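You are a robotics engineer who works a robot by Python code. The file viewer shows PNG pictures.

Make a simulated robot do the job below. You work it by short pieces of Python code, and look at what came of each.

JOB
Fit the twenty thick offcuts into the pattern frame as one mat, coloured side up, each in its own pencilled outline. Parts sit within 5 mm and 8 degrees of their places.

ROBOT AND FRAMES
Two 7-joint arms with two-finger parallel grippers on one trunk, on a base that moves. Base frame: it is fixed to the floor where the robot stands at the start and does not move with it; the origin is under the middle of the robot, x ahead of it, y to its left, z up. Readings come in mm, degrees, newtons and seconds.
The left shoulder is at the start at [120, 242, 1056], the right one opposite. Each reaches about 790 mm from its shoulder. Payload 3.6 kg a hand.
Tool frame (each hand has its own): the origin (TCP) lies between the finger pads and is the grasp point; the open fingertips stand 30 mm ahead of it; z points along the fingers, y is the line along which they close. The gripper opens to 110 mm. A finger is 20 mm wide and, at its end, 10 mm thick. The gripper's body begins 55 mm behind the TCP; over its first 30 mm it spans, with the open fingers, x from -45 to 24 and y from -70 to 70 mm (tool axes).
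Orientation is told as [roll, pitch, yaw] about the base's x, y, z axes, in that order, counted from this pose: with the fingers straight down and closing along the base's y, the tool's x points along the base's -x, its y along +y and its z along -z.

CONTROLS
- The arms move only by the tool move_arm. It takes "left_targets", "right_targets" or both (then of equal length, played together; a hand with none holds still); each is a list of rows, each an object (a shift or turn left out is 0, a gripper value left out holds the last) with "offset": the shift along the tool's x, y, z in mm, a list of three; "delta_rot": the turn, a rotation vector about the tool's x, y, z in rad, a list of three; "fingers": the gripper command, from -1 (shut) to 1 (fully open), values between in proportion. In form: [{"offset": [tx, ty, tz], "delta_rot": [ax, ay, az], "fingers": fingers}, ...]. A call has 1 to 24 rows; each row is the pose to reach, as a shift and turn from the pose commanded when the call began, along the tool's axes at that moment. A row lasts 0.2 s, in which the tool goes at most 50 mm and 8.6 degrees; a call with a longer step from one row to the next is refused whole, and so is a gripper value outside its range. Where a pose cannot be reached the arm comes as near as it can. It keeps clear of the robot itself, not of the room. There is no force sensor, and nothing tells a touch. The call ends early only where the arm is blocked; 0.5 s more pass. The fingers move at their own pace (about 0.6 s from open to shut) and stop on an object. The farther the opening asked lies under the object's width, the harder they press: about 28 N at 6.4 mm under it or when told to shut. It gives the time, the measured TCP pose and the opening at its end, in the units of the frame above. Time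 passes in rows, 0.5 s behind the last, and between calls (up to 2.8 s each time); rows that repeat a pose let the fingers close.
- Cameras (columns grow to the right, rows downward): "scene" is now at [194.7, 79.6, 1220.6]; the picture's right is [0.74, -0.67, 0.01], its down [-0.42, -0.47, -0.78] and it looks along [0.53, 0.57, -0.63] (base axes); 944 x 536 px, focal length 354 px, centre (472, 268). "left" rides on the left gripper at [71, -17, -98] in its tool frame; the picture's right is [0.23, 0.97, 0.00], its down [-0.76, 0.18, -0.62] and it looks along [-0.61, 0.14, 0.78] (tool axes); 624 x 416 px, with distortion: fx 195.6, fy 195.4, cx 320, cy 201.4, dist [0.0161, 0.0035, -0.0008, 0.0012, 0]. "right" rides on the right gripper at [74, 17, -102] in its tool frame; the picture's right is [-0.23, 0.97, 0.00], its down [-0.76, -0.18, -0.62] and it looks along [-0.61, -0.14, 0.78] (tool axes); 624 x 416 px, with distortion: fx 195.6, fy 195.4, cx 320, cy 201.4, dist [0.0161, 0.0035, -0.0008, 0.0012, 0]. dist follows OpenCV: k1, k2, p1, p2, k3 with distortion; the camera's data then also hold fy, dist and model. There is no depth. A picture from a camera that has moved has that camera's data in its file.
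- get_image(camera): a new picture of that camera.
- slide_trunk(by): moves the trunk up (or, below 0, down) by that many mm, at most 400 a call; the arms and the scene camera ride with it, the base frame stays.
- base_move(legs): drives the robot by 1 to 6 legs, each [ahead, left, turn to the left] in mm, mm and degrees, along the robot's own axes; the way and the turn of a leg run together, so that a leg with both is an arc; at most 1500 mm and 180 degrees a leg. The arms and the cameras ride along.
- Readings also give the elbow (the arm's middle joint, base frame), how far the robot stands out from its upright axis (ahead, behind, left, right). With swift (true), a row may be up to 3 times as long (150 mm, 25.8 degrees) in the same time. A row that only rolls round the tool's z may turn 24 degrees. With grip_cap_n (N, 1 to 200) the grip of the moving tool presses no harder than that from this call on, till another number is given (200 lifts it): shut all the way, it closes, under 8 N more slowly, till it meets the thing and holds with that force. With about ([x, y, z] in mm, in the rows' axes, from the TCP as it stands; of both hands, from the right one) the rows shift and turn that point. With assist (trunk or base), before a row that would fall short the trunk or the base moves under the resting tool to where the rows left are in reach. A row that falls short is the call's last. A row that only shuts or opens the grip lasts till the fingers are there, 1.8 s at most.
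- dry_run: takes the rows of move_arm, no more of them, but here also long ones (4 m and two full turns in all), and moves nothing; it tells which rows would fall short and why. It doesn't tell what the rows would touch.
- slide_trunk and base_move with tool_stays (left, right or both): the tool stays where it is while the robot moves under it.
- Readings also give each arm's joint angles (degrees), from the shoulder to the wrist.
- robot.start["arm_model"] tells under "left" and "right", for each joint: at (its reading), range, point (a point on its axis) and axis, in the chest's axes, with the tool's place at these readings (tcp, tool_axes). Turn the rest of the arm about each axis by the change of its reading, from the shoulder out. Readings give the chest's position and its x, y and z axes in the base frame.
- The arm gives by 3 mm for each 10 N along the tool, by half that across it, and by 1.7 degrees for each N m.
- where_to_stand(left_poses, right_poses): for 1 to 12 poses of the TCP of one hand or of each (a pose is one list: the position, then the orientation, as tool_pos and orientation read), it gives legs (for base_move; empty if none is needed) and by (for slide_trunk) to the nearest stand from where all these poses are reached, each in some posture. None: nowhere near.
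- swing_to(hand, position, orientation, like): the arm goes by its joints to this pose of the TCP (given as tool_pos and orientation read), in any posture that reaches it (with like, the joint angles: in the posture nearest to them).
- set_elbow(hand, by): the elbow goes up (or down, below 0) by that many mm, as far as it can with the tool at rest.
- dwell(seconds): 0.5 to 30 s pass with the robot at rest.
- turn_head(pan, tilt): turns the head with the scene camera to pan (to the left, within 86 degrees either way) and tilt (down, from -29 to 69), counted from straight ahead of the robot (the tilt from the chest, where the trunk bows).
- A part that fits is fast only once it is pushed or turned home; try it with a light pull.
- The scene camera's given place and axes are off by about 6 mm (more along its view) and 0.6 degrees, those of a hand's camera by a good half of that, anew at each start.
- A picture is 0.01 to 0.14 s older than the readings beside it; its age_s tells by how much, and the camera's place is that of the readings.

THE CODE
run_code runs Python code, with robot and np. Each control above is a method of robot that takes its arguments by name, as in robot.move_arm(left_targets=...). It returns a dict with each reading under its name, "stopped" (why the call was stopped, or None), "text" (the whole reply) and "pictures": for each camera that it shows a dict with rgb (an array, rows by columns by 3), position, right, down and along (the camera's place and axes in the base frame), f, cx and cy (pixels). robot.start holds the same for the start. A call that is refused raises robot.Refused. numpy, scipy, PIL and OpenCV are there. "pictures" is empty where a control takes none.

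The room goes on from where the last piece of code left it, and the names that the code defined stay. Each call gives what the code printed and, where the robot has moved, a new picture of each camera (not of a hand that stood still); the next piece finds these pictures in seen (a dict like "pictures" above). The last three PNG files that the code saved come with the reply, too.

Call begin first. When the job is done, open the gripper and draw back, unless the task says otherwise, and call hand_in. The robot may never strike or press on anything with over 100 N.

Request:
begin()

```text
The code runs in /workdir/runs/start0.
time_s: 0.0
left_tool_pos: [331.0, 389.0, 1022.6]
left_orientation: [-0.1, 0.0, -0.1]
left_gripper_width: 109.8
left_joint angles: [38.7, 132.8, -10.0, 131.6, 158.4, -92.5, 51.6]
left_elbow: [67.8, 474.1, 1262.9]
right_tool_pos: [562.2, -354.5, 1120.5]
right_orientation: [-0.1, -0.1, 0.0]
right_gripper_width: 110.0
right_joint angles: [142.0, 46.3, -102.3, 69.0, -129.2, 145.3, 145.7]
right_elbow: [317.4, -445.8, 1191.6]
trunk travel left (down, up): [-175.0, 588.0]
robot x, y, heading: [-0.3, 1.4, -0.0]
stands out: [620.0, 271.0, 564.0, 503.0]
chest position: [93.7, 10.6, 1064.0]
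chest axes: [[0.9611, -0.0028, -0.276], [-0.0001, 0.9999, -0.0104], [0.276, 0.01, 0.9611]]
head pan, tilt: [47.7, 38.7]
at 0 s; pictures: scene, right, left
```

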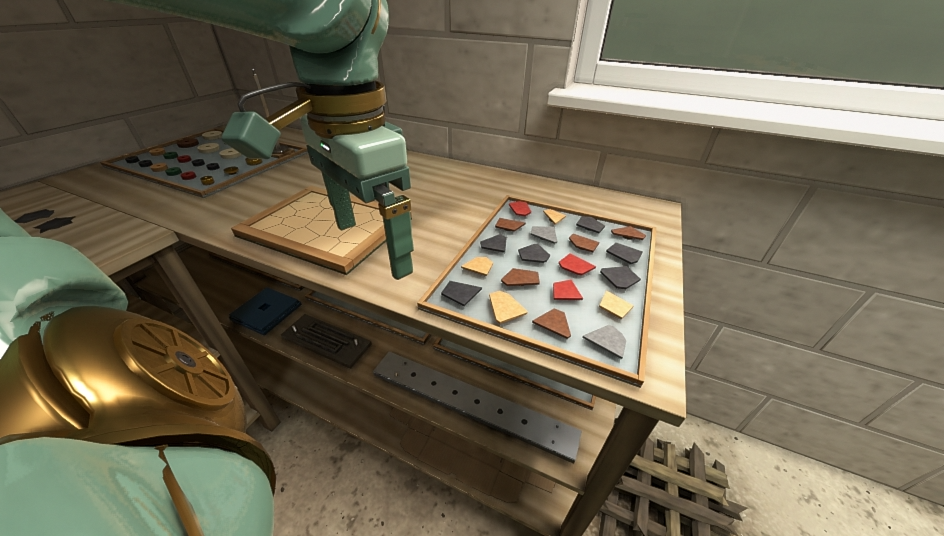

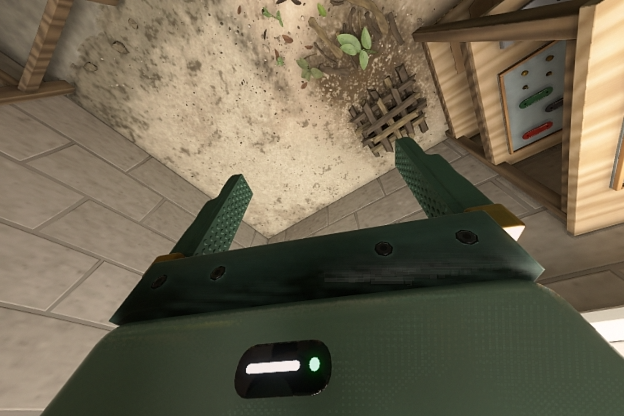

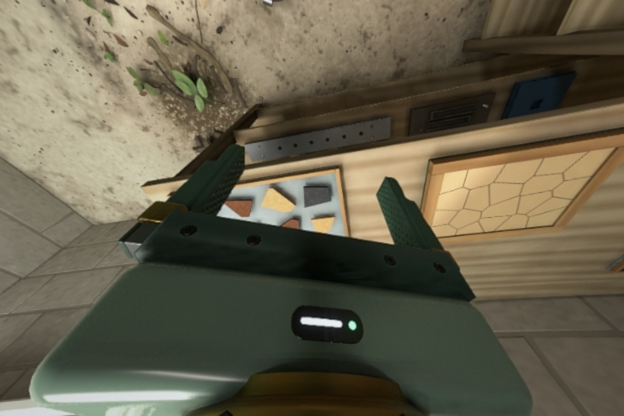

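```python
import pprint
s=robot.start
for k,v in s.items():
    if k=='pictures':
        for c,p in v.items():
            print(c,{a:(b if a!='rgb' else b.shape) for a,b in p.items()})
    else: print(k, v)
print([m for m in dir(robot) if not m.startswith('_')])
import os; print(os.getcwd(), os.listdir('.'))
```

```text
stopped None
text time_s: 0.0
left_tool_pos: [331.0, 389.0, 1022.6]
left_orientation: [-0.1, 0.0, -0.1]
left_gripper_width: 109.8
left_joint angles: [38.7, 132.8, -10.0, 131.6, 158.4, -92.5, 51.6]
left_elbow: [67.8, 474.1, 1262.9]
right_tool_pos: [562.2, -354.5, 1120.5]
right_orientation: [-0.1, -0.1, 0.0]
right_gripper_width: 110.0
right_joint angles: [142.0, 46.3, -102.3, 69.0, -129.2, 145.3, 145.7]
right_elbow: [317.4, -445.8, 1191.6]
trunk travel left (down, up): [-175.0, 588.0]
robot x, y, heading: [-0.3, 1.4, -0.0]
stands out: [620.0, 271.0, 564.0, 503.0]
chest position: [93.7, 10.6, 1064.0]
chest axes: [[0.9611, -0.0028, -0.276], [-0.0001, 0.9999, -0.0104], [0.276, 0.01, 0.9611]]
head pan, tilt: [47.7, 38.7]
time_s 0.0
left_tool_pos [331.0, 389.0, 1022.6]
left_orientation [-0.1, 0.0, -0.1]
left_gripper_width 109.8
left_joint angles [38.7, 132.8, -10.0, 131.6, 158.4, -92.5, 51.6]
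left_elbow [67.8, 474.1, 1262.9]
right_tool_pos [562.2, -354.5, 1120.5]
right_orientation [-0.1, -0.1, 0.0]
right_gripper_width 110.0
right_joint angles [142.0, 46.3, -102.3, 69.0, -129.2, 145.3, 145.7]
right_elbow [317.4, -445.8, 1191.6]
trunk travel left (down, up) [-175.0, 588.0]
robot x, y, heading [-0.3, 1.4, -0.0]
stands out [620.0, 271.0, 564.0, 503.0]
chest position [93.7, 10.6, 1064.0]
chest axes [[0.9611, -0.0028, -0.276], [-0.0001, 0.9999, -0.0104], [0.276, 0.01, 0.9611]]
head pan, tilt [47.7, 38.7]
scene {'position': array([ 194.7,   79.6, 1220.6]), 'right': array([ 0.7395, -0.6731,  0.011 ]), 'down': array([-0.417 , -0.4709, -0.7774]), 'along': array([ 0.5285,  0.5703, -0.6289]), 'f': 353.8, 'cx': 472.0, 'cy': 268.0, 'age_s': 0.056, 'rgb': (536, 944, 3)}
right {'position': array([ 489.5, -336.7, 1222.7]), 'right': array([ 2.272e-01,  9.738e-01, -7.000e-04]), 'down': array([ 0.7596, -0.1768,  0.6259]), 'along': array([ 0.6094, -0.1427, -0.7799]), 'f': 195.6, 'cx': 320.0, 'cy': 201.4, 'fy': 195.4, 'dist': array([ 0.0161,  0.0035, -0.0008,  0.0012,  0.    ]), 'model': 'radial', 'age_s': 0.051, 'rgb': (416, 624, 3)}
left {'position': array([ 258.7,  374.4, 1119.8]), 'right': array([-0.2251,  0.9744, -0.0019]), 'down': array([0.7615, 0.1772, 0.6235]), 'along': array([ 0.6079,  0.1389, -0.7818]), 'f': 195.6, 'cx': 320.0, 'cy': 201.4, 'fy': 195.4, 'dist': array([ 0.0161,  0.0035, -0.0008,  0.0012,  0.    ]), 'model': 'radial', 'age_s': 0.054, 'rgb': (416, 624, 3)}
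arm_model {'left': {'at': [38.71, 132.82, -9.98, 131.58, 158.41, -92.52, 51.63], 'range': [[-66.0, 170.0], [-23.0, 147.0], [-147.0, 147.0], [2.0, 144.0], [-164.0, 164.0], [-164.0, 164.0], [-172.0, 172.0]], 'point': [[25.5, 162.7, 1.8], [25.3, 230.7, 2.5], [-14.5, 298.8, 53.0], [-82.3, 460.9, 185.9], [9.5, 442.4, 210.0], [189.2, 364.8, 215.0], [204.1, 365.8, 162.1]], 'axis': [[0.0029, -0.9999, -0.01], [0.7837, -0.004, 0.6212], [0.4243, -0.7269, -0.5399], [0.311, 0.677, -0.667], [-0.9177, 0.3964, -0.0257], [-0.7882, -0.5445, 0.287], [-0.2715, -0.0184, 0.9623]], 'slides': [False, False, False, False, False, False, False], 'tcp': [240.8, 368.3, 32.2], 'tool_axes': [[-0.9624, 0.0032, -0.2715], [-0.0019, 0.9998, 0.0186], [0.2715, 0.0184, -0.9623]]}, 'right': {'at': [141.98, 46.33, -102.35, 69.04, -129.24, 145.3, 145.75], 'range': [[-66.0, 170.0], [-23.0, 147.0], [-147.0, 147.0], [2.0, 144.0], [-164.0, 164.0], [-164.0, 164.0], [-172.0, 172.0]], 'point': [[26.5, -184.6, -1.7], [26.6, -252.7, -2.4], [66.9, -320.8, 47.7], [178.5, -460.0, 176.9], [250.1, -453.0, 241.5], [390.7, -381.0, 357.3], [405.7, -380.0, 304.3]], 'axis': [[0.0029, -0.9999, -0.01], [0.7845, 0.0084, -0.6201], [0.4303, -0.7274, 0.5345], [-0.6708, 0.1385, 0.7286], [0.7179, 0.3675, 0.5912], [0.6019, 0.7247, -0.3354], [0.2724, 0.0187, -0.962]], 'slides': [False, False, False, False, False, False, False], 'tcp': [442.5, -377.5, 174.5], 'tool_axes': [[-0.9622, 0.0005, -0.2725], [-0.0046, 0.9998, 0.0182], [0.2724, 0.0187, -0.962]]}}
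['Refused', 'start']
/workdir/runs/start0 ['now.json', '.link', '.new', '.mark', '.shown', 'printed.txt', 'pics']
at 0 s; pictures: none, as the robot has not moved
```

```python
import cv2, json, pickle
from PIL import Image
from scipy.spatial.transform import Rotation as Rot
def camR(p): return np.stack([p['right'],p['down'],p['along']],1)
def Kd(p):
    K=np.array([[p['f'],0,p['cx']],[0,p.get('fy',p['f']),p['cy']],[0,0,1.]])
    d=np.array(p.get('dist',np.zeros(5)),float)
    return K,d
def rays(p,uv):
    K,d=Kd(p); uv=np.asarray(uv,float).reshape(-1,1,2)
    n=cv2.undistortPoints(uv,K,d).reshape(-1,2)
    r=np.c_[n,np.ones(len(n))]@camR(p).T
    return r/np.linalg.norm(r,axis=1)[:,None]
def onz(p,uv,z):
    r=rays(p,uv); t=(z-p['position'][2])/r[:,2]
    return p['position']+r*t[:,None]
def proj(p,X):
    K,d=Kd(p); X=np.asarray(X,float).reshape(-1,3)
    c=(X-p['position'])@np.linalg.inv(camR(p)).T
    x=c[:,0]/c[:,2]; y=c[:,1]/c[:,2]; r2=x*x+y*y
    k=1+d[0]*r2+d[1]*r2*r2+d[4]*r2**3
    xd=x*k+2*d[2]*x*y+d[3]*(r2+2*x*x); yd=y*k+d[2]*(r2+2*y*y)+2*d[3]*x*y
    return np.c_[K[0,0]*xd+K[0,2],K[1,1]*yd+K[1,2]]
def tri(obs):
    A=np.zeros((3,3));b=np.zeros(3)
    for p,uv in obs:
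        r=rays(p,uv)[0];M=np.eye(3)-np.outer(r,r);A+=M;b+=M@p['position']
    X=np.linalg.solve(A,b)
    return X,[np.round(proj(p,X)[0]-uv,1) for p,uv in obs]
def save(a,name,k=1):
    a=np.asarray(a)
    if k!=1: a=cv2.resize(a,None,fx=k,fy=k,interpolation=cv2.INTER_CUBIC)
    Image.fromarray(a.astype(np.uint8)).save(name)
np.set_printoptions(precision=2,suppress=True,linewidth=160)
S0=robot.start['pictures']
sc,le=S0['scene'],S0['left']
print(tri([(sc,(347,268)),(le,(431,159))]))
print(tri([(sc,(233,229)),(le,(624,127))]))
print(tri([(sc,(418,304)),(le,(341,166))]))
print(tri([(sc,(461,292)),(le,(317,194))]))
print(tri([(sc,(685,417)),(le,(141,186))]))
save(sc['rgb'][130:430,200:700],'a.png',3)
```

```text
(array([360.14, 580.98, 827.95]), [array([-0.2,  0.1]), array([-0.1,  0.2])])
(array([250.98, 754.89, 870.22]), [array([6.9, 0.5]), array([16.3, -6.6])])
(array([416.53, 449.63, 800.91]), [array([ 0.4, -0.4]), array([ 0.1, -0.5])])
(array([485.51, 420.1 , 805.62]), [array([ 0.1, -0.2]), array([ 0. , -0.2])])
(array([566.94,  64.18, 779.17]), [array([ 0.4, -0.6]), array([ 0.1, -0.5])])
at 0 s; pictures: a.png
```

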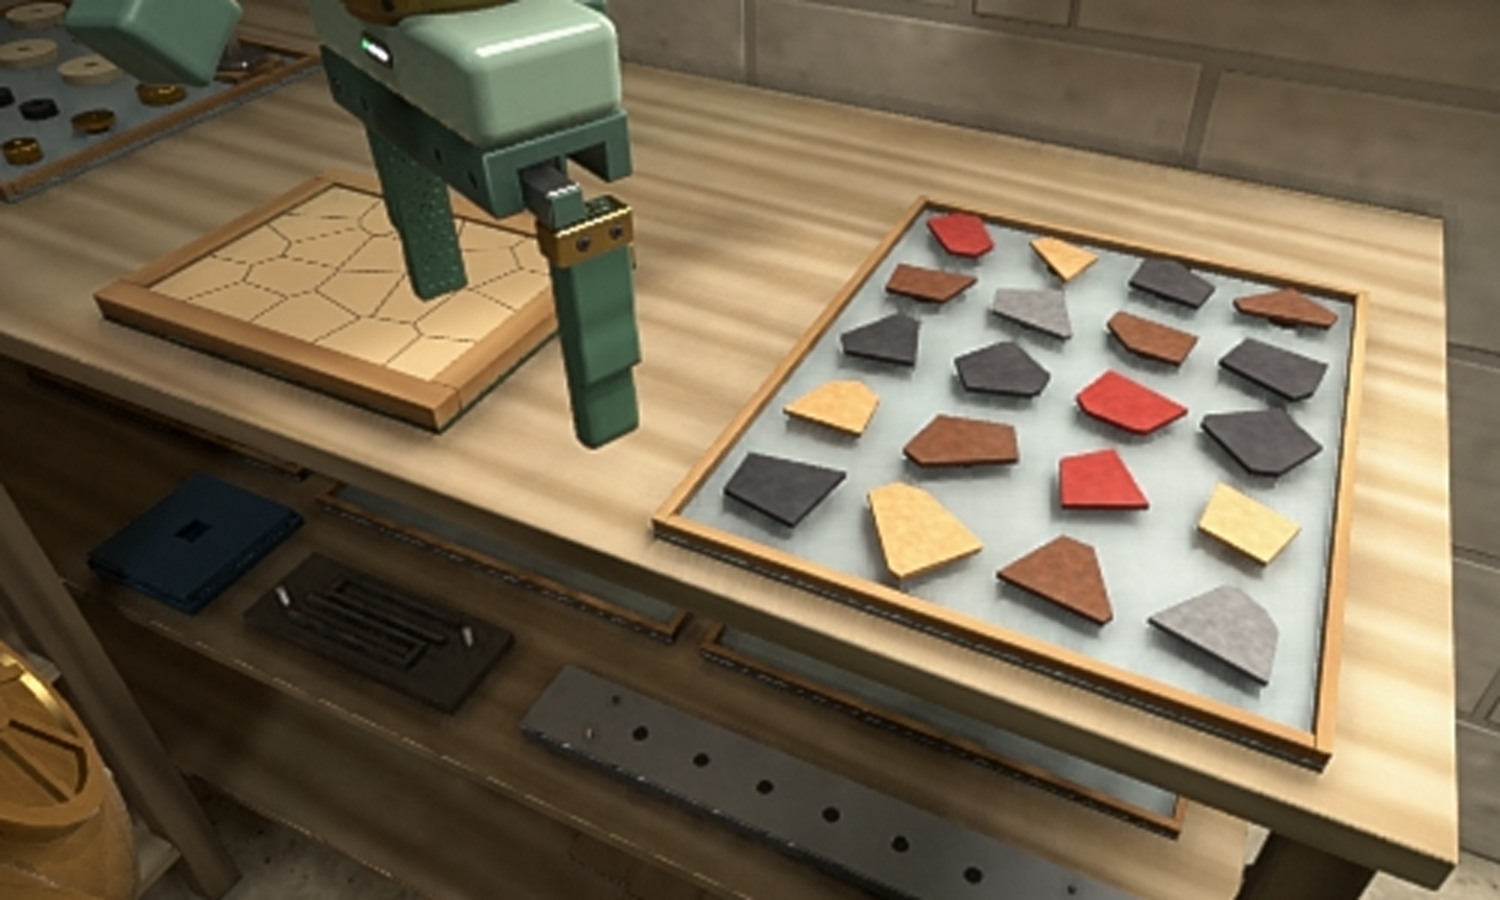

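```python
def ortho(p,z,x0,x1,y0,y1,s=1.0,interp=cv2.INTER_CUBIC):
    # picture: up = +x, left = +y ; s px per mm
    xs=x1-(np.arange(int((x1-x0)*s))+.5)/s; ys=y1-(np.arange(int((y1-y0)*s))+.5)/s
    X,Y=np.meshgrid(xs,ys,indexing='ij')
    P=np.stack([X,Y,np.full_like(X,z)],-1).reshape(-1,3)
    uv=proj(p,P).reshape(X.shape+(2,)).astype(np.float32)
    bad=(((P-p['position'])@p['along'])<=1).reshape(X.shape); uv[bad]=-10
    return cv2.remap(p['rgb'],uv[...,0],uv[...,1],interp)
save(ortho(sc,800,-200,1300,-200,1500,0.6),'a.png')
for n,uv in dict(tr_nl=(418,304),tr_nr=(643,384),tr_fr=(656,227),tr_fl=(507,196),fr_nr=(347,268),fr_nl=(232,229),fr_fl=(310,188),b_nr=(685,417),b_fr=(682,203),b_l=(175,233)).items():
    print(n,onz(sc,uv,800)[0])
r=robot.turn_head(pan=30,tilt=65)
a=robot.get_image(camera='scene')['pictures']['scene']; save(a['rgb'],'b.png')
r=robot.turn_head(pan=80,tilt=40)
```

```text
tr_nl [415.88 450.08 800.  ]
tr_nr [553.41 122.97 800.  ]
tr_fr [953.24 296.42 800.  ]
tr_fl [809.57 616.58 800.  ]
fr_nr [372.32 616.73 800.  ]
fr_nl [250.33 903.59 800.  ]
fr_fl [455.59 983.84 800.  ]
b_nr [548.16  64.88 800.  ]
b_fr [1110.41  305.26  800.  ]
b_l [156.46 965.36 800.  ]
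at 3 s; pictures: scene, a.png, b.png
```

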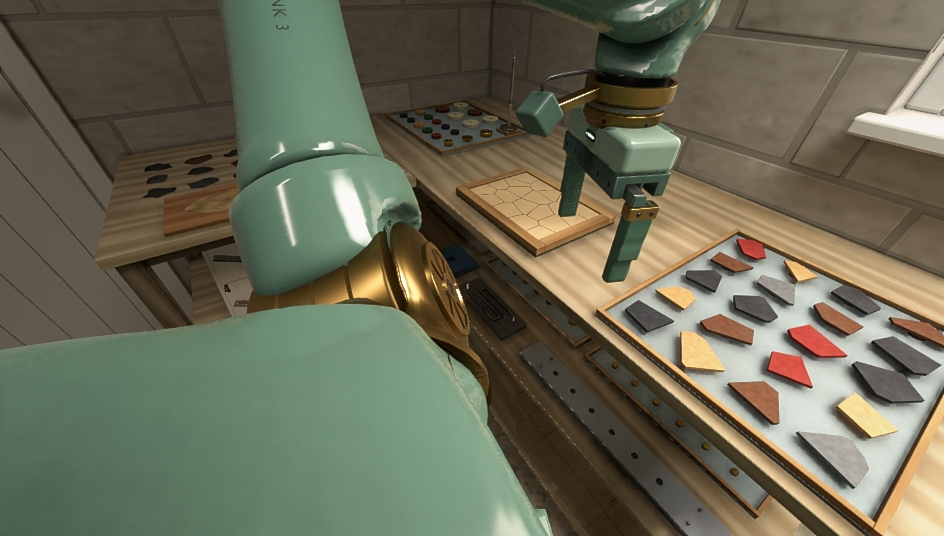

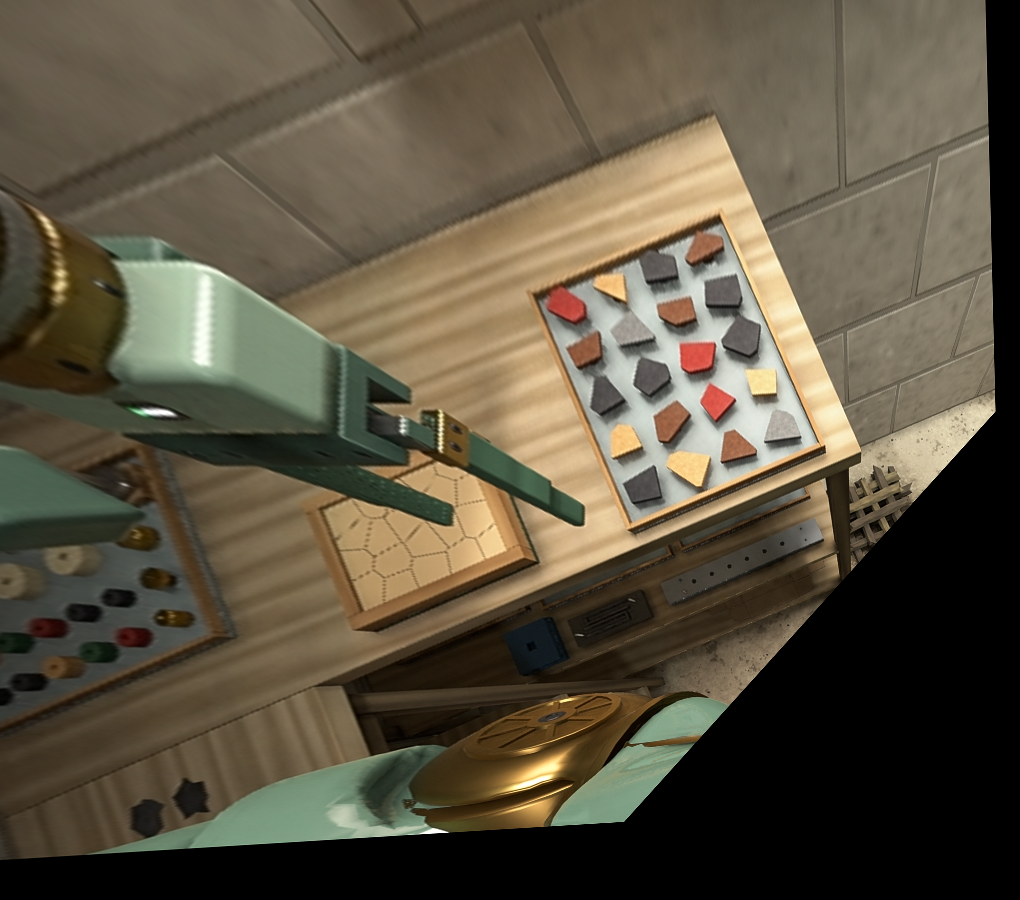

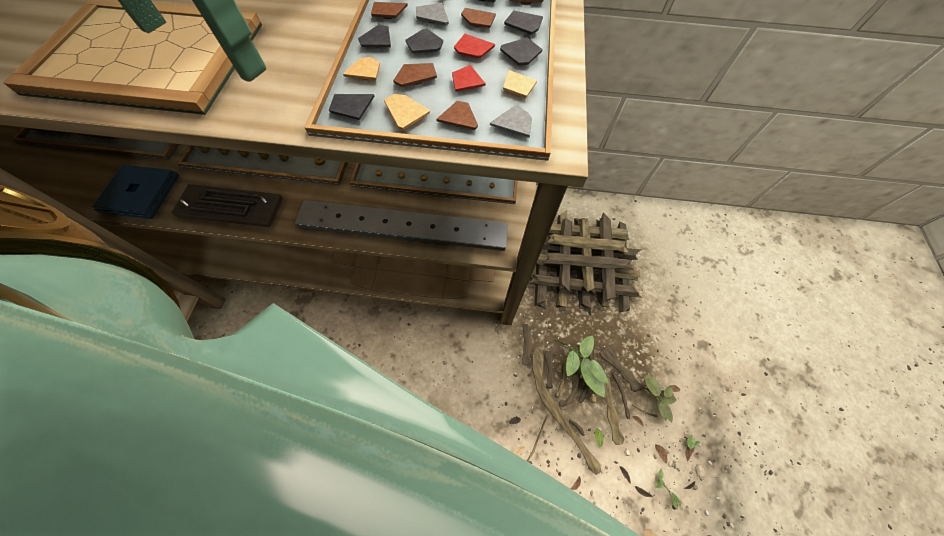

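```python
R0=np.diag([-1.,1,-1])
def ori2R(o): return Rot.from_euler('xyz',o,degrees=True).as_matrix()@R0
def R2ori(R): return Rot.from_matrix(R@R0).as_euler('xyz',degrees=True)
HD=23.0
RB=Rot.from_euler('z',HD,degrees=True).as_matrix()
def B2W(p): return np.asarray(p,float)@RB.T
def W2B(p): return np.asarray(p,float)@RB
last=None
def upd(r):
    global last
    if 'left_tool_pos' in r: last=r
    if r.get('stopped'): print('STOPPED',r['stopped'])
    return r
r=upd(robot.base_move(legs=[[0,0,23],[100,200,0]]))
print(r['text'])
r=upd(robot.turn_head(pan=0,tilt=40))
g=robot.get_image(camera='left'); print(g.keys(), g['text'])
```

```text
time_s: 6.2
left_tool_pos: [170.6, 706.0, 1021.1]
left_orientation: [-0.2, 0.0, 22.7]
left_gripper_width: 109.8
left_joint angles: [41.4, 132.0, -13.1, 131.5, 157.8, -93.3, 50.5]
left_elbow: [-116.6, 686.8, 1255.2]
right_tool_pos: [672.7, 112.0, 1117.8]
right_orientation: [-0.1, -0.1, 22.7]
right_gripper_width: 110.0
right_joint angles: [142.8, 46.0, -102.0, 70.9, -129.4, 146.1, 147.3]
right_elbow: [477.1, -68.5, 1190.7]
trunk travel left (down, up): [-175.0, 588.0]
robot x, y, heading: [14.5, 220.1, 23.0]
stands out: [622.0, 305.0, 555.0, 513.0]
chest position: [109.4, 259.4, 1062.4]
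chest axes: [[0.8847, 0.3711, -0.282], [-0.3869, 0.9221, -0.0004], [0.2599, 0.1095, 0.9594]]
head pan, tilt: [80.0, 39.9]
dict_keys(['stopped', 'text', 'taken', 'pictures']) taken
at 8 s; pictures: scene, right, left
```

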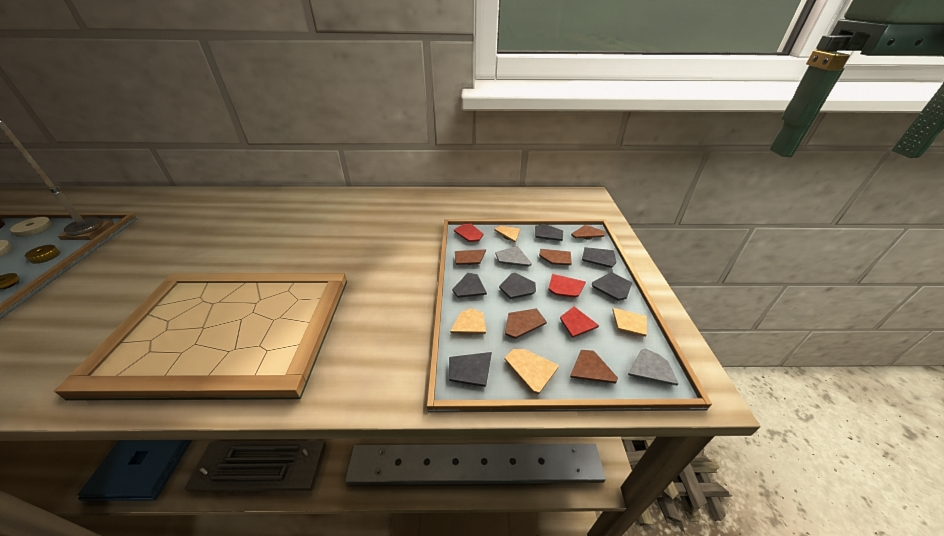

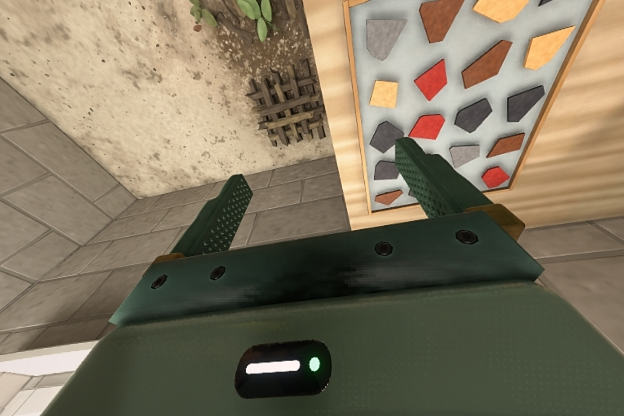

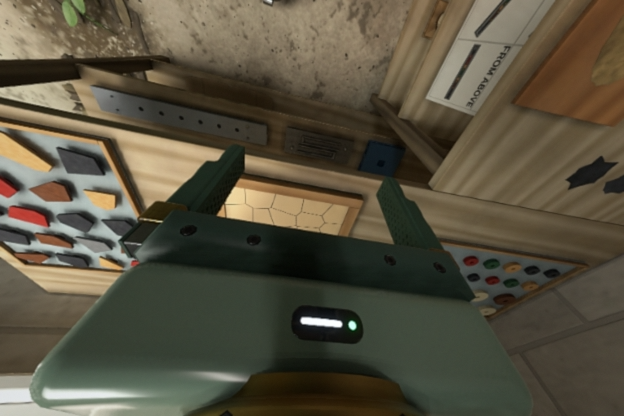

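```python
def toB(p):
    q=dict(p)
    for k in ('position','right','down','along'): q[k]=W2B(p[k])
    return q
def pose(h,r=None):
    r=r or last
    return W2B(r[h+'_tool_pos']), RB.T@ori2R(r[h+'_orientation'])
def Rd(yaw=0,pitch=0,roll=0): return ori2R([roll,pitch,yaw])
def mkrows(h,p,R,step=40,astep=7.5,fingers=None,start=None):
    p0,Ra=start or pose(h)
    d=Ra.T@(np.asarray(p,float)-p0); rv=Rot.from_matrix(Ra.T@R).as_rotvec()
    n=max(1,int(np.ceil(np.linalg.norm(d)/step)),int(np.ceil(np.degrees(np.linalg.norm(rv))/astep)))
    rows=[]
    for i in range(1,n+1):
        row=dict(offset=(d*i/n).tolist(),delta_rot=(rv*i/n).tolist())
        if fingers is not None: row['fingers']=fingers
        rows.append(row)
    return rows
def wpose(p,R): return B2W(p).tolist()+R2ori(RB@R).tolist()
def state():
    for h in ('left','right'):
        p,R=pose(h); print(h,p,R2ori(R),last[h+'_gripper_width'],last[h+'_joint angles'],'elbow',W2B(last[h+'_elbow']))
    b=last['robot x, y, heading']; print('base',W2B([b[0],b[1],0])[:2],b[2]-HD,'chest',W2B(last['chest position']),'trunk',last['trunk travel left (down, up)'],'t',last['time_s'])
state()
sc=toB(seen['scene']); print({k:v for k,v in sc.items() if k!='rgb'})
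save(ortho(sc,800,480,1050,-200,800,1.5),'a.png')
for nm,P in dict(trayfar=[[950,-60,800],[950,210,800]],traynear=[[600,-60,800],[600,210,800]],frame=[[590,420,810],[780,690,810]]).items():
    for h in ('left','right'):
        print(nm,h,robot.where_to_stand(**{h+'_poses':[wpose(p,Rd()) for p in P]})['text'])
allp=[[950,-60,800],[950,210,800],[600,-60,800],[600,210,800],[590,420,810],[780,690,810],[590,690,810]]
for h in ('left','right'):
    print(h,robot.where_to_stand(**{h+'_poses':[wpose(p,Rd()) for p in allp]})['text'])
```

```text
left [ 432.93  584.07 1022.2 ] [-0.1  0.  -0.3] 109.8 [41.4, 132.0, -13.1, 131.5, 157.8, -93.3, 50.5] elbow [ 161.02  677.76 1255.2 ]
right [ 662.19 -161.37 1118.2 ] [-0.1 -0.1 -0.3] 110.0 [142.8, 46.0, -102.0, 70.9, -129.4, 146.1, 147.3] elbow [ 414.83 -250.93 1195.2 ]
base [ 99.19 196.57] 0.0 chest [ 200.28  196.46 1060.7 ] trunk [-175.0, 588.0] t 8.1
{'position': array([ 329.14,  195.97, 1217.2 ]), 'right': array([-0.01, -1.  ,  0.  ]), 'down': array([-0.64,  0.  , -0.77]), 'along': array([ 0.77, -0.  , -0.64]), 'f': 353.8, 'cx': 472.0, 'cy': 268.0, 'age_s': 0.03}
trayfar left legs: [[150.0, -225.0, 0.0], [0.0, 0.0, -30.0]]
by: -100.0
trayfar right legs: [[150.0, 0.0, 0.0], [0.0, 0.0, 30.0]]
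by: -100.0
traynear left legs: [[75.0, -150.0, 0.0]]
by: 0.0
traynear right legs: []
by: 0.0
frame left legs: [[75.0, 75.0, 0.0]]
by: -100.0
frame right legs: [[0.0, 375.0, 0.0], [0.0, 0.0, 60.0]]
by: 0.0
left legs: None
by: None
right legs: None
by: None
at 8 s; pictures: scene, a.png
```

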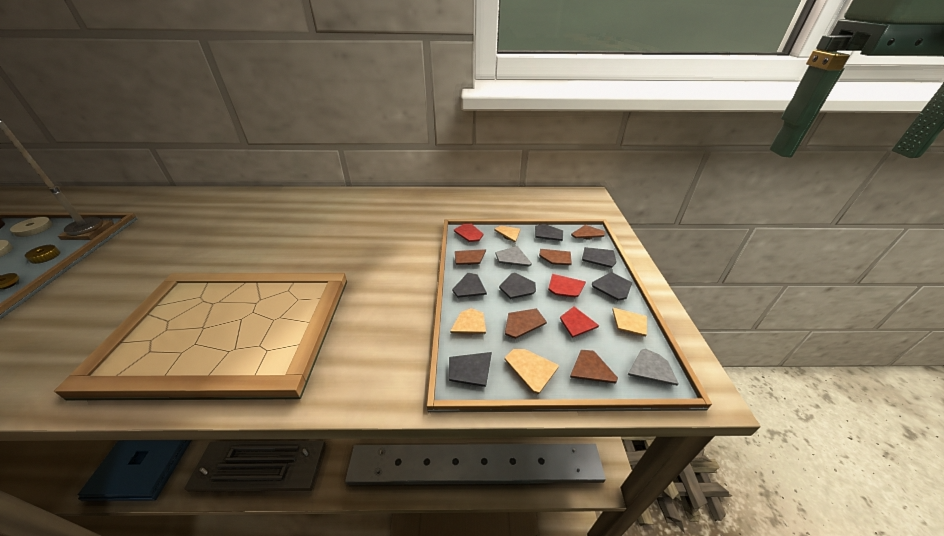

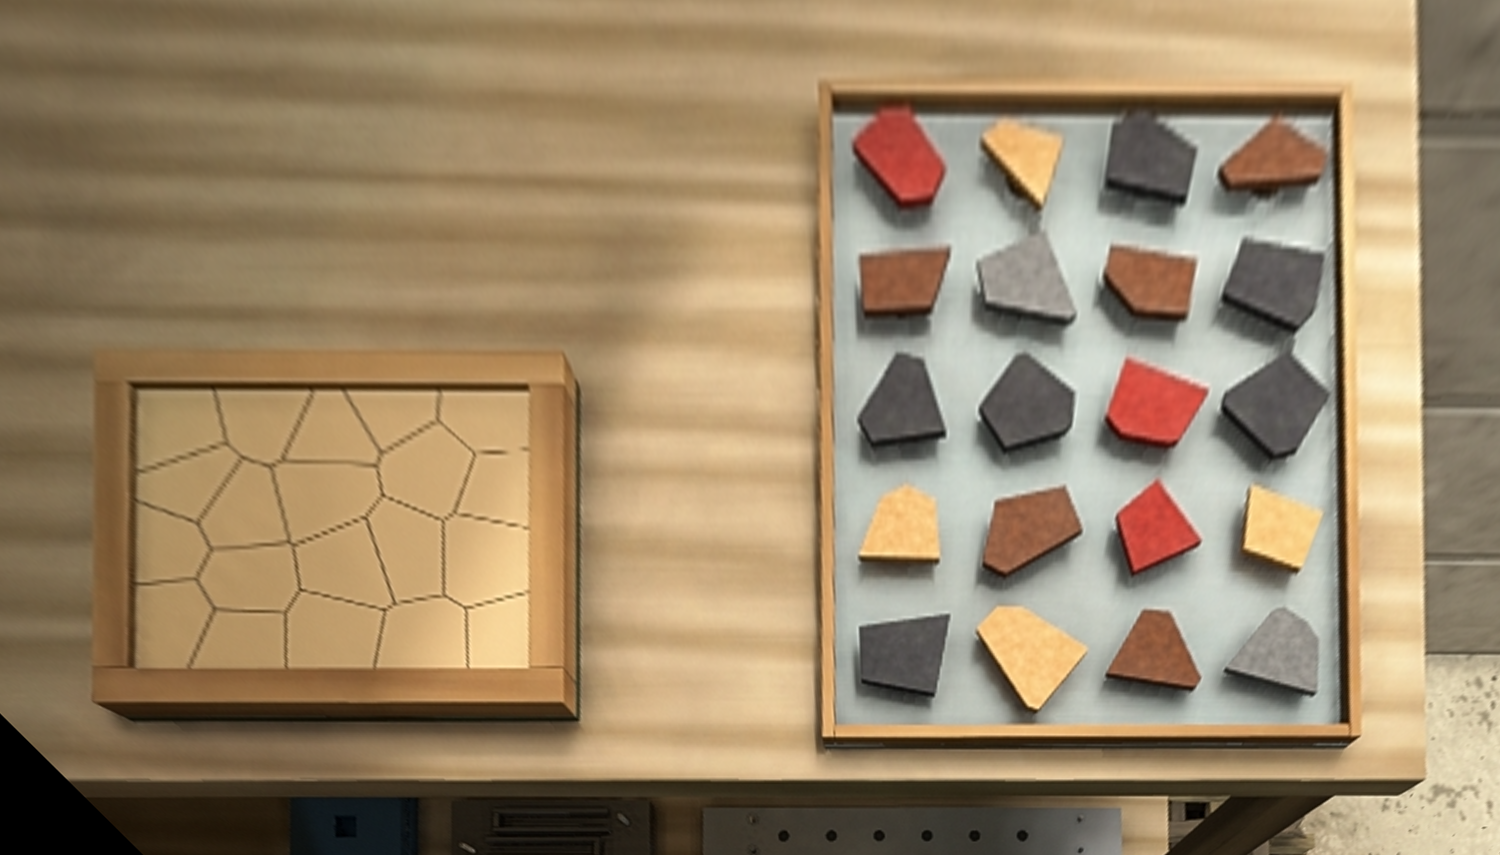

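```python
def dry(h,rows):
    return robot.dry_run(**{h+'_targets':rows})
def go(h,p,R,step=40,astep=7.5,fingers=None,hold=0,check=True,**kw):
    for it in range(6):
        rows=mkrows(h,p,R,step,astep,fingers)
        more=len(rows)>24
        rows=rows[:24]
        if not more: rows=(rows+[rows[-1]]*hold)[:24]
        r=upd(robot.move_arm(**{h+'_targets':rows},**kw))
        if r.get('stopped') or not more: break
    q,Q=pose(h); e=np.linalg.norm(q-p); ea=np.degrees(Rot.from_matrix(Q.T@R).magnitude())
    if e>3 or ea>2:
        print('OFF',q-p,round(ea,1), r['text'][-300:])
        if check: raise RuntimeError('pose not reached')
    return r
VIEWS=[]
def snap(cam,tag=''):
    p=toB(robot.get_image(camera=cam)['pictures'][cam]); p['cam']=cam; p['tag']=tag
    if cam!='scene':
        p['tcp'],p['R']=pose(cam); p['w']=last[cam+'_gripper_width']
    p['base']=last['robot x, y, heading']
    VIEWS.append(p); return p
d=dry('right',mkrows('right',[660,20,930],Rd())); print(d['text'])
r=go('right',[660,20,930],Rd()); print(r['text'])
p=snap('right','t0'); save(p['rgb'],'a.png',2)
print(p['R'].T@(p['position']-p['tcp']), p['R'].T@camR(p))
```

```text
right hand would fall short: row 7 (row 7: joint 5, 7 at its end (1 is at the shoulder); short by 6.0 mm and 0.0 degrees; another posture of the arm reaches the last pose; with assist the robot looks for a place from which the rows are in reach)
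OFF [-1.9 -5.7  5.7] 0.2  [0.0, -360.0]
trunk travel left (down, up): [-175.0, 588.0]
robot x, y, heading: [14.5, 219.6, 22.9]
stands out: [609.0, 305.0, 554.0, 465.0]
chest position: [108.3, 259.3, 1059.5]
chest axes: [[0.8845, 0.3709, -0.2832], [-0.3867, 0.9222, 0.0], [0.2612, 0.1095, 0.9591]]
head pan, tilt: [-0.1, 39.9]
Traceback (most recent call last):
  File "code6", line 25, in <module>
    r=go('right',[660,20,930],Rd()); print(r['text'])
  File "code6", line 15, in go
    if check: raise RuntimeError('pose not reached')
              ^^^^^^^^^^^^^^^^^^^^^^^^^^^^^^^^^^^^^^
RuntimeError: pose not reached
at 10 s; pictures: scene, right
```

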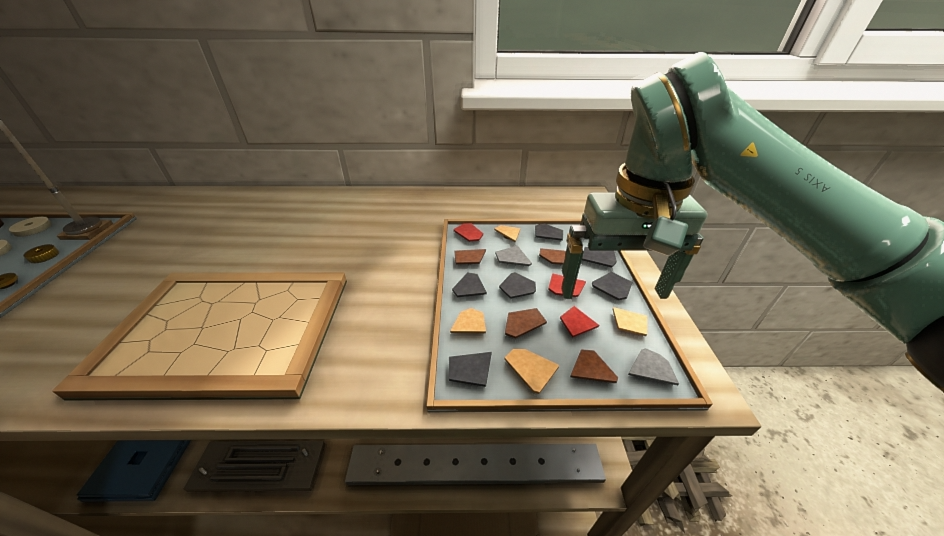

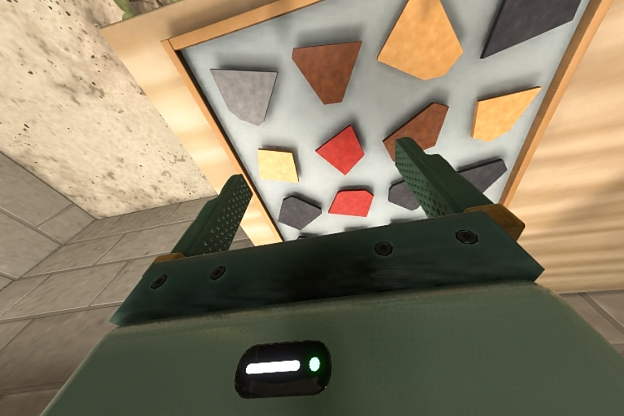

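```python
state()
AM=robot.start['arm_model']
def fkc(h,q):
    m=AM[h]; R=np.eye(3); t=np.zeros(3); pts=[]; axs=[]
    for i in range(7):
        a=np.array(m['axis'][i]); a=a/np.linalg.norm(a); c=np.array(m['point'][i])
        pts.append(R@c+t); axs.append(R@a)
        Ri=Rot.from_rotvec(a*np.radians(q[i]-m['at'][i])).as_matrix()
        t=R@(c-Ri@c)+t; R=R@Ri
    return R@np.array(m['tcp'])+t, R@np.array(m['tool_axes']).T, np.array(pts), np.array(axs)
def chest(r=None):
    r=r or last
    return W2B(r['chest position']), RB.T@np.array(r['chest axes']).T
def fk(h,q,ch=None):
    c,C=ch or chest(); p,R,pts,axs=fkc(h,q)
    return c+C@p, C@R, c+pts@C.T, axs@C.T
for h in ('left','right'):
    p,R,pts,axs=fk(h,last[h+'_joint angles']); print(h,p,R2ori(R)); print(pts)
def ik(h,p,R,q0,ch=None,iters=80,center=0.0):
    lim=np.array(AM[h]['range']); q=np.array(q0,float); mid=lim.mean(1); half=(lim[:,1]-lim[:,0])/2
    for it in range(iters):
        a,A,pts,axs=fk(h,q,ch)
        e=np.r_[(p-a)/300,Rot.from_matrix(R@A.T).as_rotvec()]
        J=np.r_[np.cross(axs,a-pts).T/300,axs.T]
        Ji=J.T@np.linalg.inv(J@J.T+1e-3*np.eye(6))
        dq=Ji@e
        if center and it<iters-8:
            g=-((q-mid)/half)**5*center; dq+=g-Ji@J@g
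        dq*=min(1,0.3/(np.abs(dq).max()+1e-9))
        q=np.clip(q+np.degrees(dq),lim[:,0],lim[:,1])
        if not center and np.linalg.norm(e)<1e-3: break
    a,A,pts,axs=fk(h,q,ch)
    err=np.linalg.norm(p-a)+np.degrees(Rot.from_matrix(R@A.T).magnitude())*3
    return q,err,np.minimum(q-lim[:,0],lim[:,1]-q).min(),pts
rng=np.random.default_rng(0)
lim=np.array(AM['right']['range'])
for yaw in (0,90,-90):
    sols=[]
    for i in range(25):
        q,e,m,pts=ik('right',np.array([660,20,850.]),Rd(yaw),rng.uniform(lim[:,0],lim[:,1]),center=0.3,iters=60)
        if e<3 and not any(np.abs(q-s).max()<15 for s in sols):
            sols.append(q); print(yaw,q.round(),round(m),'elbow',pts[3].round())
```

```text
left [ 432.76  583.93 1022.4 ] [-0.1  0.  -0.3] 109.8 [41.7, 132.2, -13.1, 131.4, 158.2, -93.5, 50.4] elbow [ 160.36  671.85 1253.1 ]
right [658.1  14.3 935.7] [-0.2  0.1  0.1] 110.0 [94.3, 32.5, -59.6, 94.9, -162.9, 152.2, 173.6] elbow [ 491.76 -194.84 1013.2 ]
base [ 99.15 196.48] -0.10000000000000142 chest [ 201.01  196.37 1059.5 ] trunk [-175.0, 588.0] t 10.0
left [ 438.18  572.44 1021.97] [ 0.46  0.34 -0.39]
[[ 226.69  358.96 1054.  ]
 [ 226.99  426.96 1054.73]
 [ 200.69  495.88 1112.44]
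 [ 167.45  660.77 1254.71]
 [ 262.82  644.81 1253.63]
 [ 439.29  570.9  1211.94]
 [ 438.93  571.33 1156.98]]
right [664.01   3.97 928.41] [0.38 0.22 0.11]
[[ 225.13   11.66 1050.36]
 [ 224.77  -56.43 1049.74]
 [ 301.72 -106.88 1032.2 ]
 [ 497.52 -203.49 1002.97]
 [ 568.24 -146.94 1036.89]
 [ 664.68    2.76 1118.44]
 [ 664.48    3.1  1063.35]]
0 [ 120.   34. -110.   97. -108.   92. -147.] 25 elbow [ 494. -209. 1100.]
0 [ 106.   36.  -91.   97.  124. -108.   95.] 40 elbow [ 494. -217. 1045.]
90 [ 113.   35. -101.   97. -117.  100.  120.] 46 elbow [ 494. -215. 1073.]
90 [ 104.   36.  -88.   97.  124. -111.    7.] 40 elbow [ 494. -217. 1037.]
-90 [ 116.   35. -104.   97. -113.   97.  -59.] 43 elbow [ 494. -213. 1084.]
-90 [ 128.   31. -121.   97.  130.  -82.  172.] 0 elbow [ 492. -196. 1135.]
at 10 s; pictures: none, as the robot has not moved
```

```python
print(last['text'])
r=go('right',[620,-130,1100],Rd())
q,e,m,pts=ik('right',np.array([620,-130,1060.]),Rd(),[106,36,-91,97,124,-108,95],center=0.3); print(q,e,m)
w=wpose([620,-130,1060],Rd())
try:
    r=upd(robot.swing_to(hand='right',position=w[:3],orientation=w[3:],like=q.tolist()))
except robot.Refused as ex: print(ex)
state()
```

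```text
time_s: 10.0
left_tool_pos: [170.2, 706.6, 1022.4]
left_orientation: [-0.1, 0.0, 22.7]
left_gripper_width: 109.8
left_joint angles: [41.7, 132.2, -13.1, 131.4, 158.2, -93.5, 50.4]
left_elbow: [-114.9, 681.1, 1253.1]
right_tool_pos: [600.2, 270.3, 935.7]
right_orientation: [-0.2, 0.1, 23.1]
right_gripper_width: 110.0
right_joint angles: [94.3, 32.5, -59.6, 94.9, -162.9, 152.2, 173.6]
right_elbow: [528.8, 12.8, 1013.2]
right hand out of reach, approached as far as the arm can: row 7 (row 7: joint 5, 7 at its end (1 is at the shoulder); short by 9.0 mm and 0.0 degrees)
right joints allow a turn about the tool's z of: [0.0, -360.0]
trunk travel left (down, up): [-175.0, 588.0]
robot x, y, heading: [14.5, 219.6, 22.9]
stands out: [609.0, 305.0, 554.0, 465.0]
chest position: [108.3, 259.3, 1059.5]
chest axes: [[0.8845, 0.3709, -0.2832], [-0.3867, 0.9222, 0.0], [0.2612, 0.1095, 0.9591]]
head pan, tilt: [-0.1, 39.9]
OFF [ 4.15  2.38 -1.2 ] 0.2 [20.0, -340.0]
trunk travel left (down, up): [-175.0, 588.0]
robot x, y, heading: [14.5, 219.7, 23.0]
stands out: [581.0, 305.0, 556.0, 534.0]
chest position: [107.6, 260.0, 1062.9]
chest axes: [[0.8853, 0.3713, -0.28], [-0.3868, 0.9222, -0.0001], [0.2582, 0.1084, 0.96]]
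head pan, tilt: [-0.1, 39.9]
Traceback (most recent call last):
  File "code8", line 3, in <module>
    r=go('right',[620,-130,1100],Rd())
  File "code6", line 15, in go
    if check: raise RuntimeError('pose not reached')
              ^^^^^^^^^^^^^^^^^^^^^^^^^^^^^^^^^^^^^^
RuntimeError: pose not reached
at 12 s; pictures: scene, right
```

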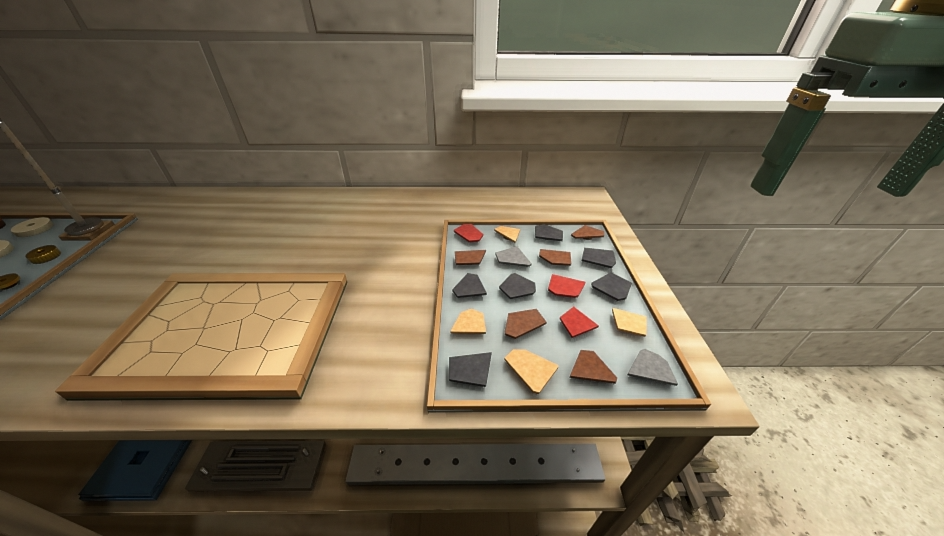

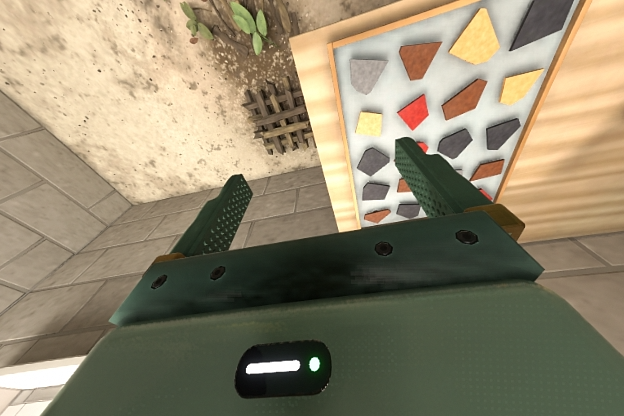

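```python
q,e,m,pts=ik('right',np.array([620,-130,1060.]),Rd(),[106,36,-91,97,124,-108,95],center=0.3); print(q,e,m)
w=wpose([620,-130,1060],Rd())
try:
    r=upd(robot.swing_to(hand='right',position=w[:3],orientation=w[3:],like=q.tolist())); print(r['text'])
except robot.Refused as ex: print(ex)
state()
```

```text
[ 143.6    53.63 -104.68   95.2   160.1  -130.83   88.71] 6.526875877267015e-13 3.901508543788765
time_s: 18.0
left_tool_pos: [170.3, 706.8, 1022.2]
left_orientation: [-0.1, 0.0, 22.7]
left_gripper_width: 109.8
left_joint angles: [41.4, 132.0, -13.1, 131.5, 157.8, -93.2, 50.5]
left_elbow: [-116.0, 682.5, 1251.7]
right_tool_pos: [622.2, 121.5, 1058.5]
right_orientation: [0.1, 0.1, 23.1]
right_gripper_width: 110.0
right_joint angles: [143.0, 54.4, -105.6, 93.7, 158.7, -129.7, 85.4]
right_elbow: [463.9, -112.3, 1173.1]
trunk travel left (down, up): [-175.0, 588.0]
robot x, y, heading: [14.5, 219.7, 23.0]
stands out: [573.0, 305.0, 555.0, 551.0]
chest position: [107.8, 258.2, 1061.6]
chest axes: [[0.8849, 0.3712, -0.2814], [-0.3868, 0.9221, 0.0], [0.2595, 0.1089, 0.9596]]
head pan, tilt: [-0.1, 39.9]
left [ 432.93  584.07 1022.2 ] [-0.1  0.  -0.3] 109.8 [41.4, 132.0, -13.1, 131.5, 157.8, -93.2, 50.5] elbow [ 159.9   673.57 1251.7 ]
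right [ 620.21 -131.27 1058.5 ] [0.1 0.1 0.1] 110.0 [143.0, 54.4, -105.6, 93.7, 158.7, -129.7, 85.4] elbow [ 383.14 -284.63 1173.1 ]
base [ 99.19 196.57] 0.0 chest [ 200.12  195.55 1061.6 ] trunk [-175.0, 588.0] t 18.0
at 18 s; pictures: scene, right
```

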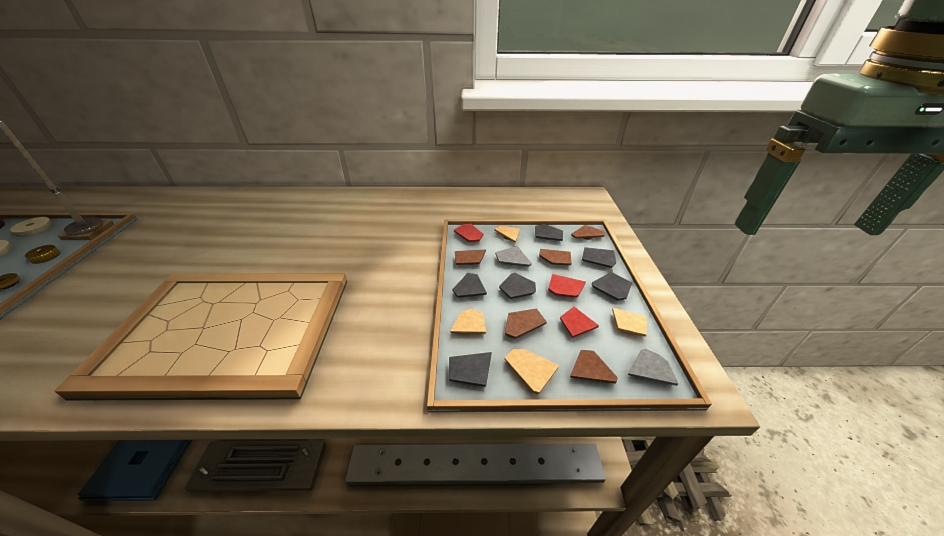

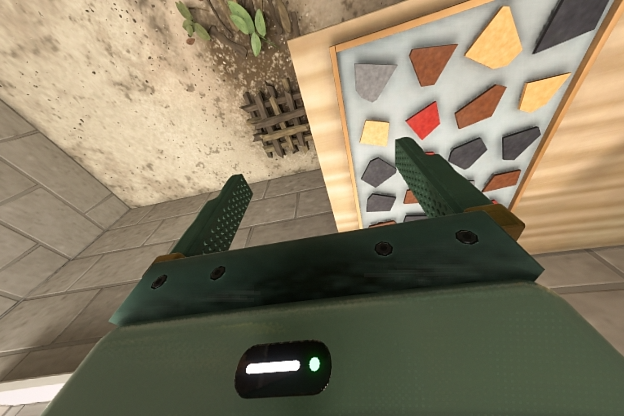

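```python
r=go('right',[680,20,930],Rd()); state()
p0=snap('right','t0'); save(p0['rgb'],'a.png',2)
print(p0['R'].T@(p0['position']-p0['tcp']), p0['R'].T@camR(p0))
r=go('right',[660,20,930],Rd(90)); state()
p1=snap('right','t1'); save(p1['rgb'],'b.png',2)
print(p1['R'].T@(p1['position']-p1['tcp']), p1['R'].T@camR(p1))
r=go('right',[600,20,930],Rd(179)); state()
p2=snap('right','t2'); save(p2['rgb'],'c.png',2)
print(p2['R'].T@(p2['position']-p2['tcp']), p2['R'].T@camR(p2))
```

```text
left [ 432.8   584.02 1022.3 ] [-0.1  0.  -0.3] 109.8 [41.4, 132.0, -13.1, 131.5, 157.8, -93.2, 50.5] elbow [ 159.9   673.57 1251.7 ]
right [681.2   21.87 931.3 ] [0. 0. 0.] 110.0 [122.4, 33.0, -101.9, 88.3, 137.2, -106.2, 87.0] elbow [ 486.15 -193.21 1126.6 ]
base [ 99.19 196.57] 0.0 chest [ 199.99  195.5  1061.6 ] trunk [-175.0, 588.0] t 19.7
[  74.8    16.76 -103.5 ] [[-0.23 -0.76 -0.61]
 [ 0.97 -0.18 -0.14]
 [ 0.   -0.62  0.78]]
left [ 432.79  584.24 1022.3 ] [-0.1  0.  -0.3] 109.8 [41.6, 132.1, -13.1, 131.4, 158.1, -93.4, 50.4] elbow [ 160.74  673.76 1253.4 ]
right [658.57  19.75 929.9 ] [-0.1  0.1 89.9] 110.0 [109.1, 36.3, -82.2, 94.8, 135.7, -123.3, 11.6] elbow [ 481.84 -208.22 1073.1 ]
base [ 99.19 196.57] 0.0 chest [ 199.65  197.27 1061.4 ] trunk [-175.0, 588.0] t 22.6
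[  74.22   16.77 -102.6 ] [[-0.23 -0.76 -0.61]
 [ 0.97 -0.18 -0.14]
 [-0.   -0.62  0.78]]
left [ 432.84  584.11 1022.1 ] [-0.1  0.  -0.3] 109.8 [41.5, 132.0, -13.1, 131.5, 157.9, -93.3, 50.4] elbow [ 160.36  671.85 1251.9 ]
right [600.45  20.52 929.3 ] [ -0.2   0.1 179. ] 110.0 [98.1, 39.8, -67.6, 110.2, 142.5, -138.2, -57.6] elbow [ 473.9 -223.1 1030. ]
base [ 99.19 196.57] 0.0 chest [ 199.78  198.09 1061.3 ] trunk [-175.0, 588.0] t 26.1
[  72.84   17.89 -103.14] [[-0.23 -0.76 -0.61]
 [ 0.97 -0.18 -0.14]
 [ 0.   -0.62  0.78]]
at 26 s; pictures: scene, right, a.png, b.png, c.png
```

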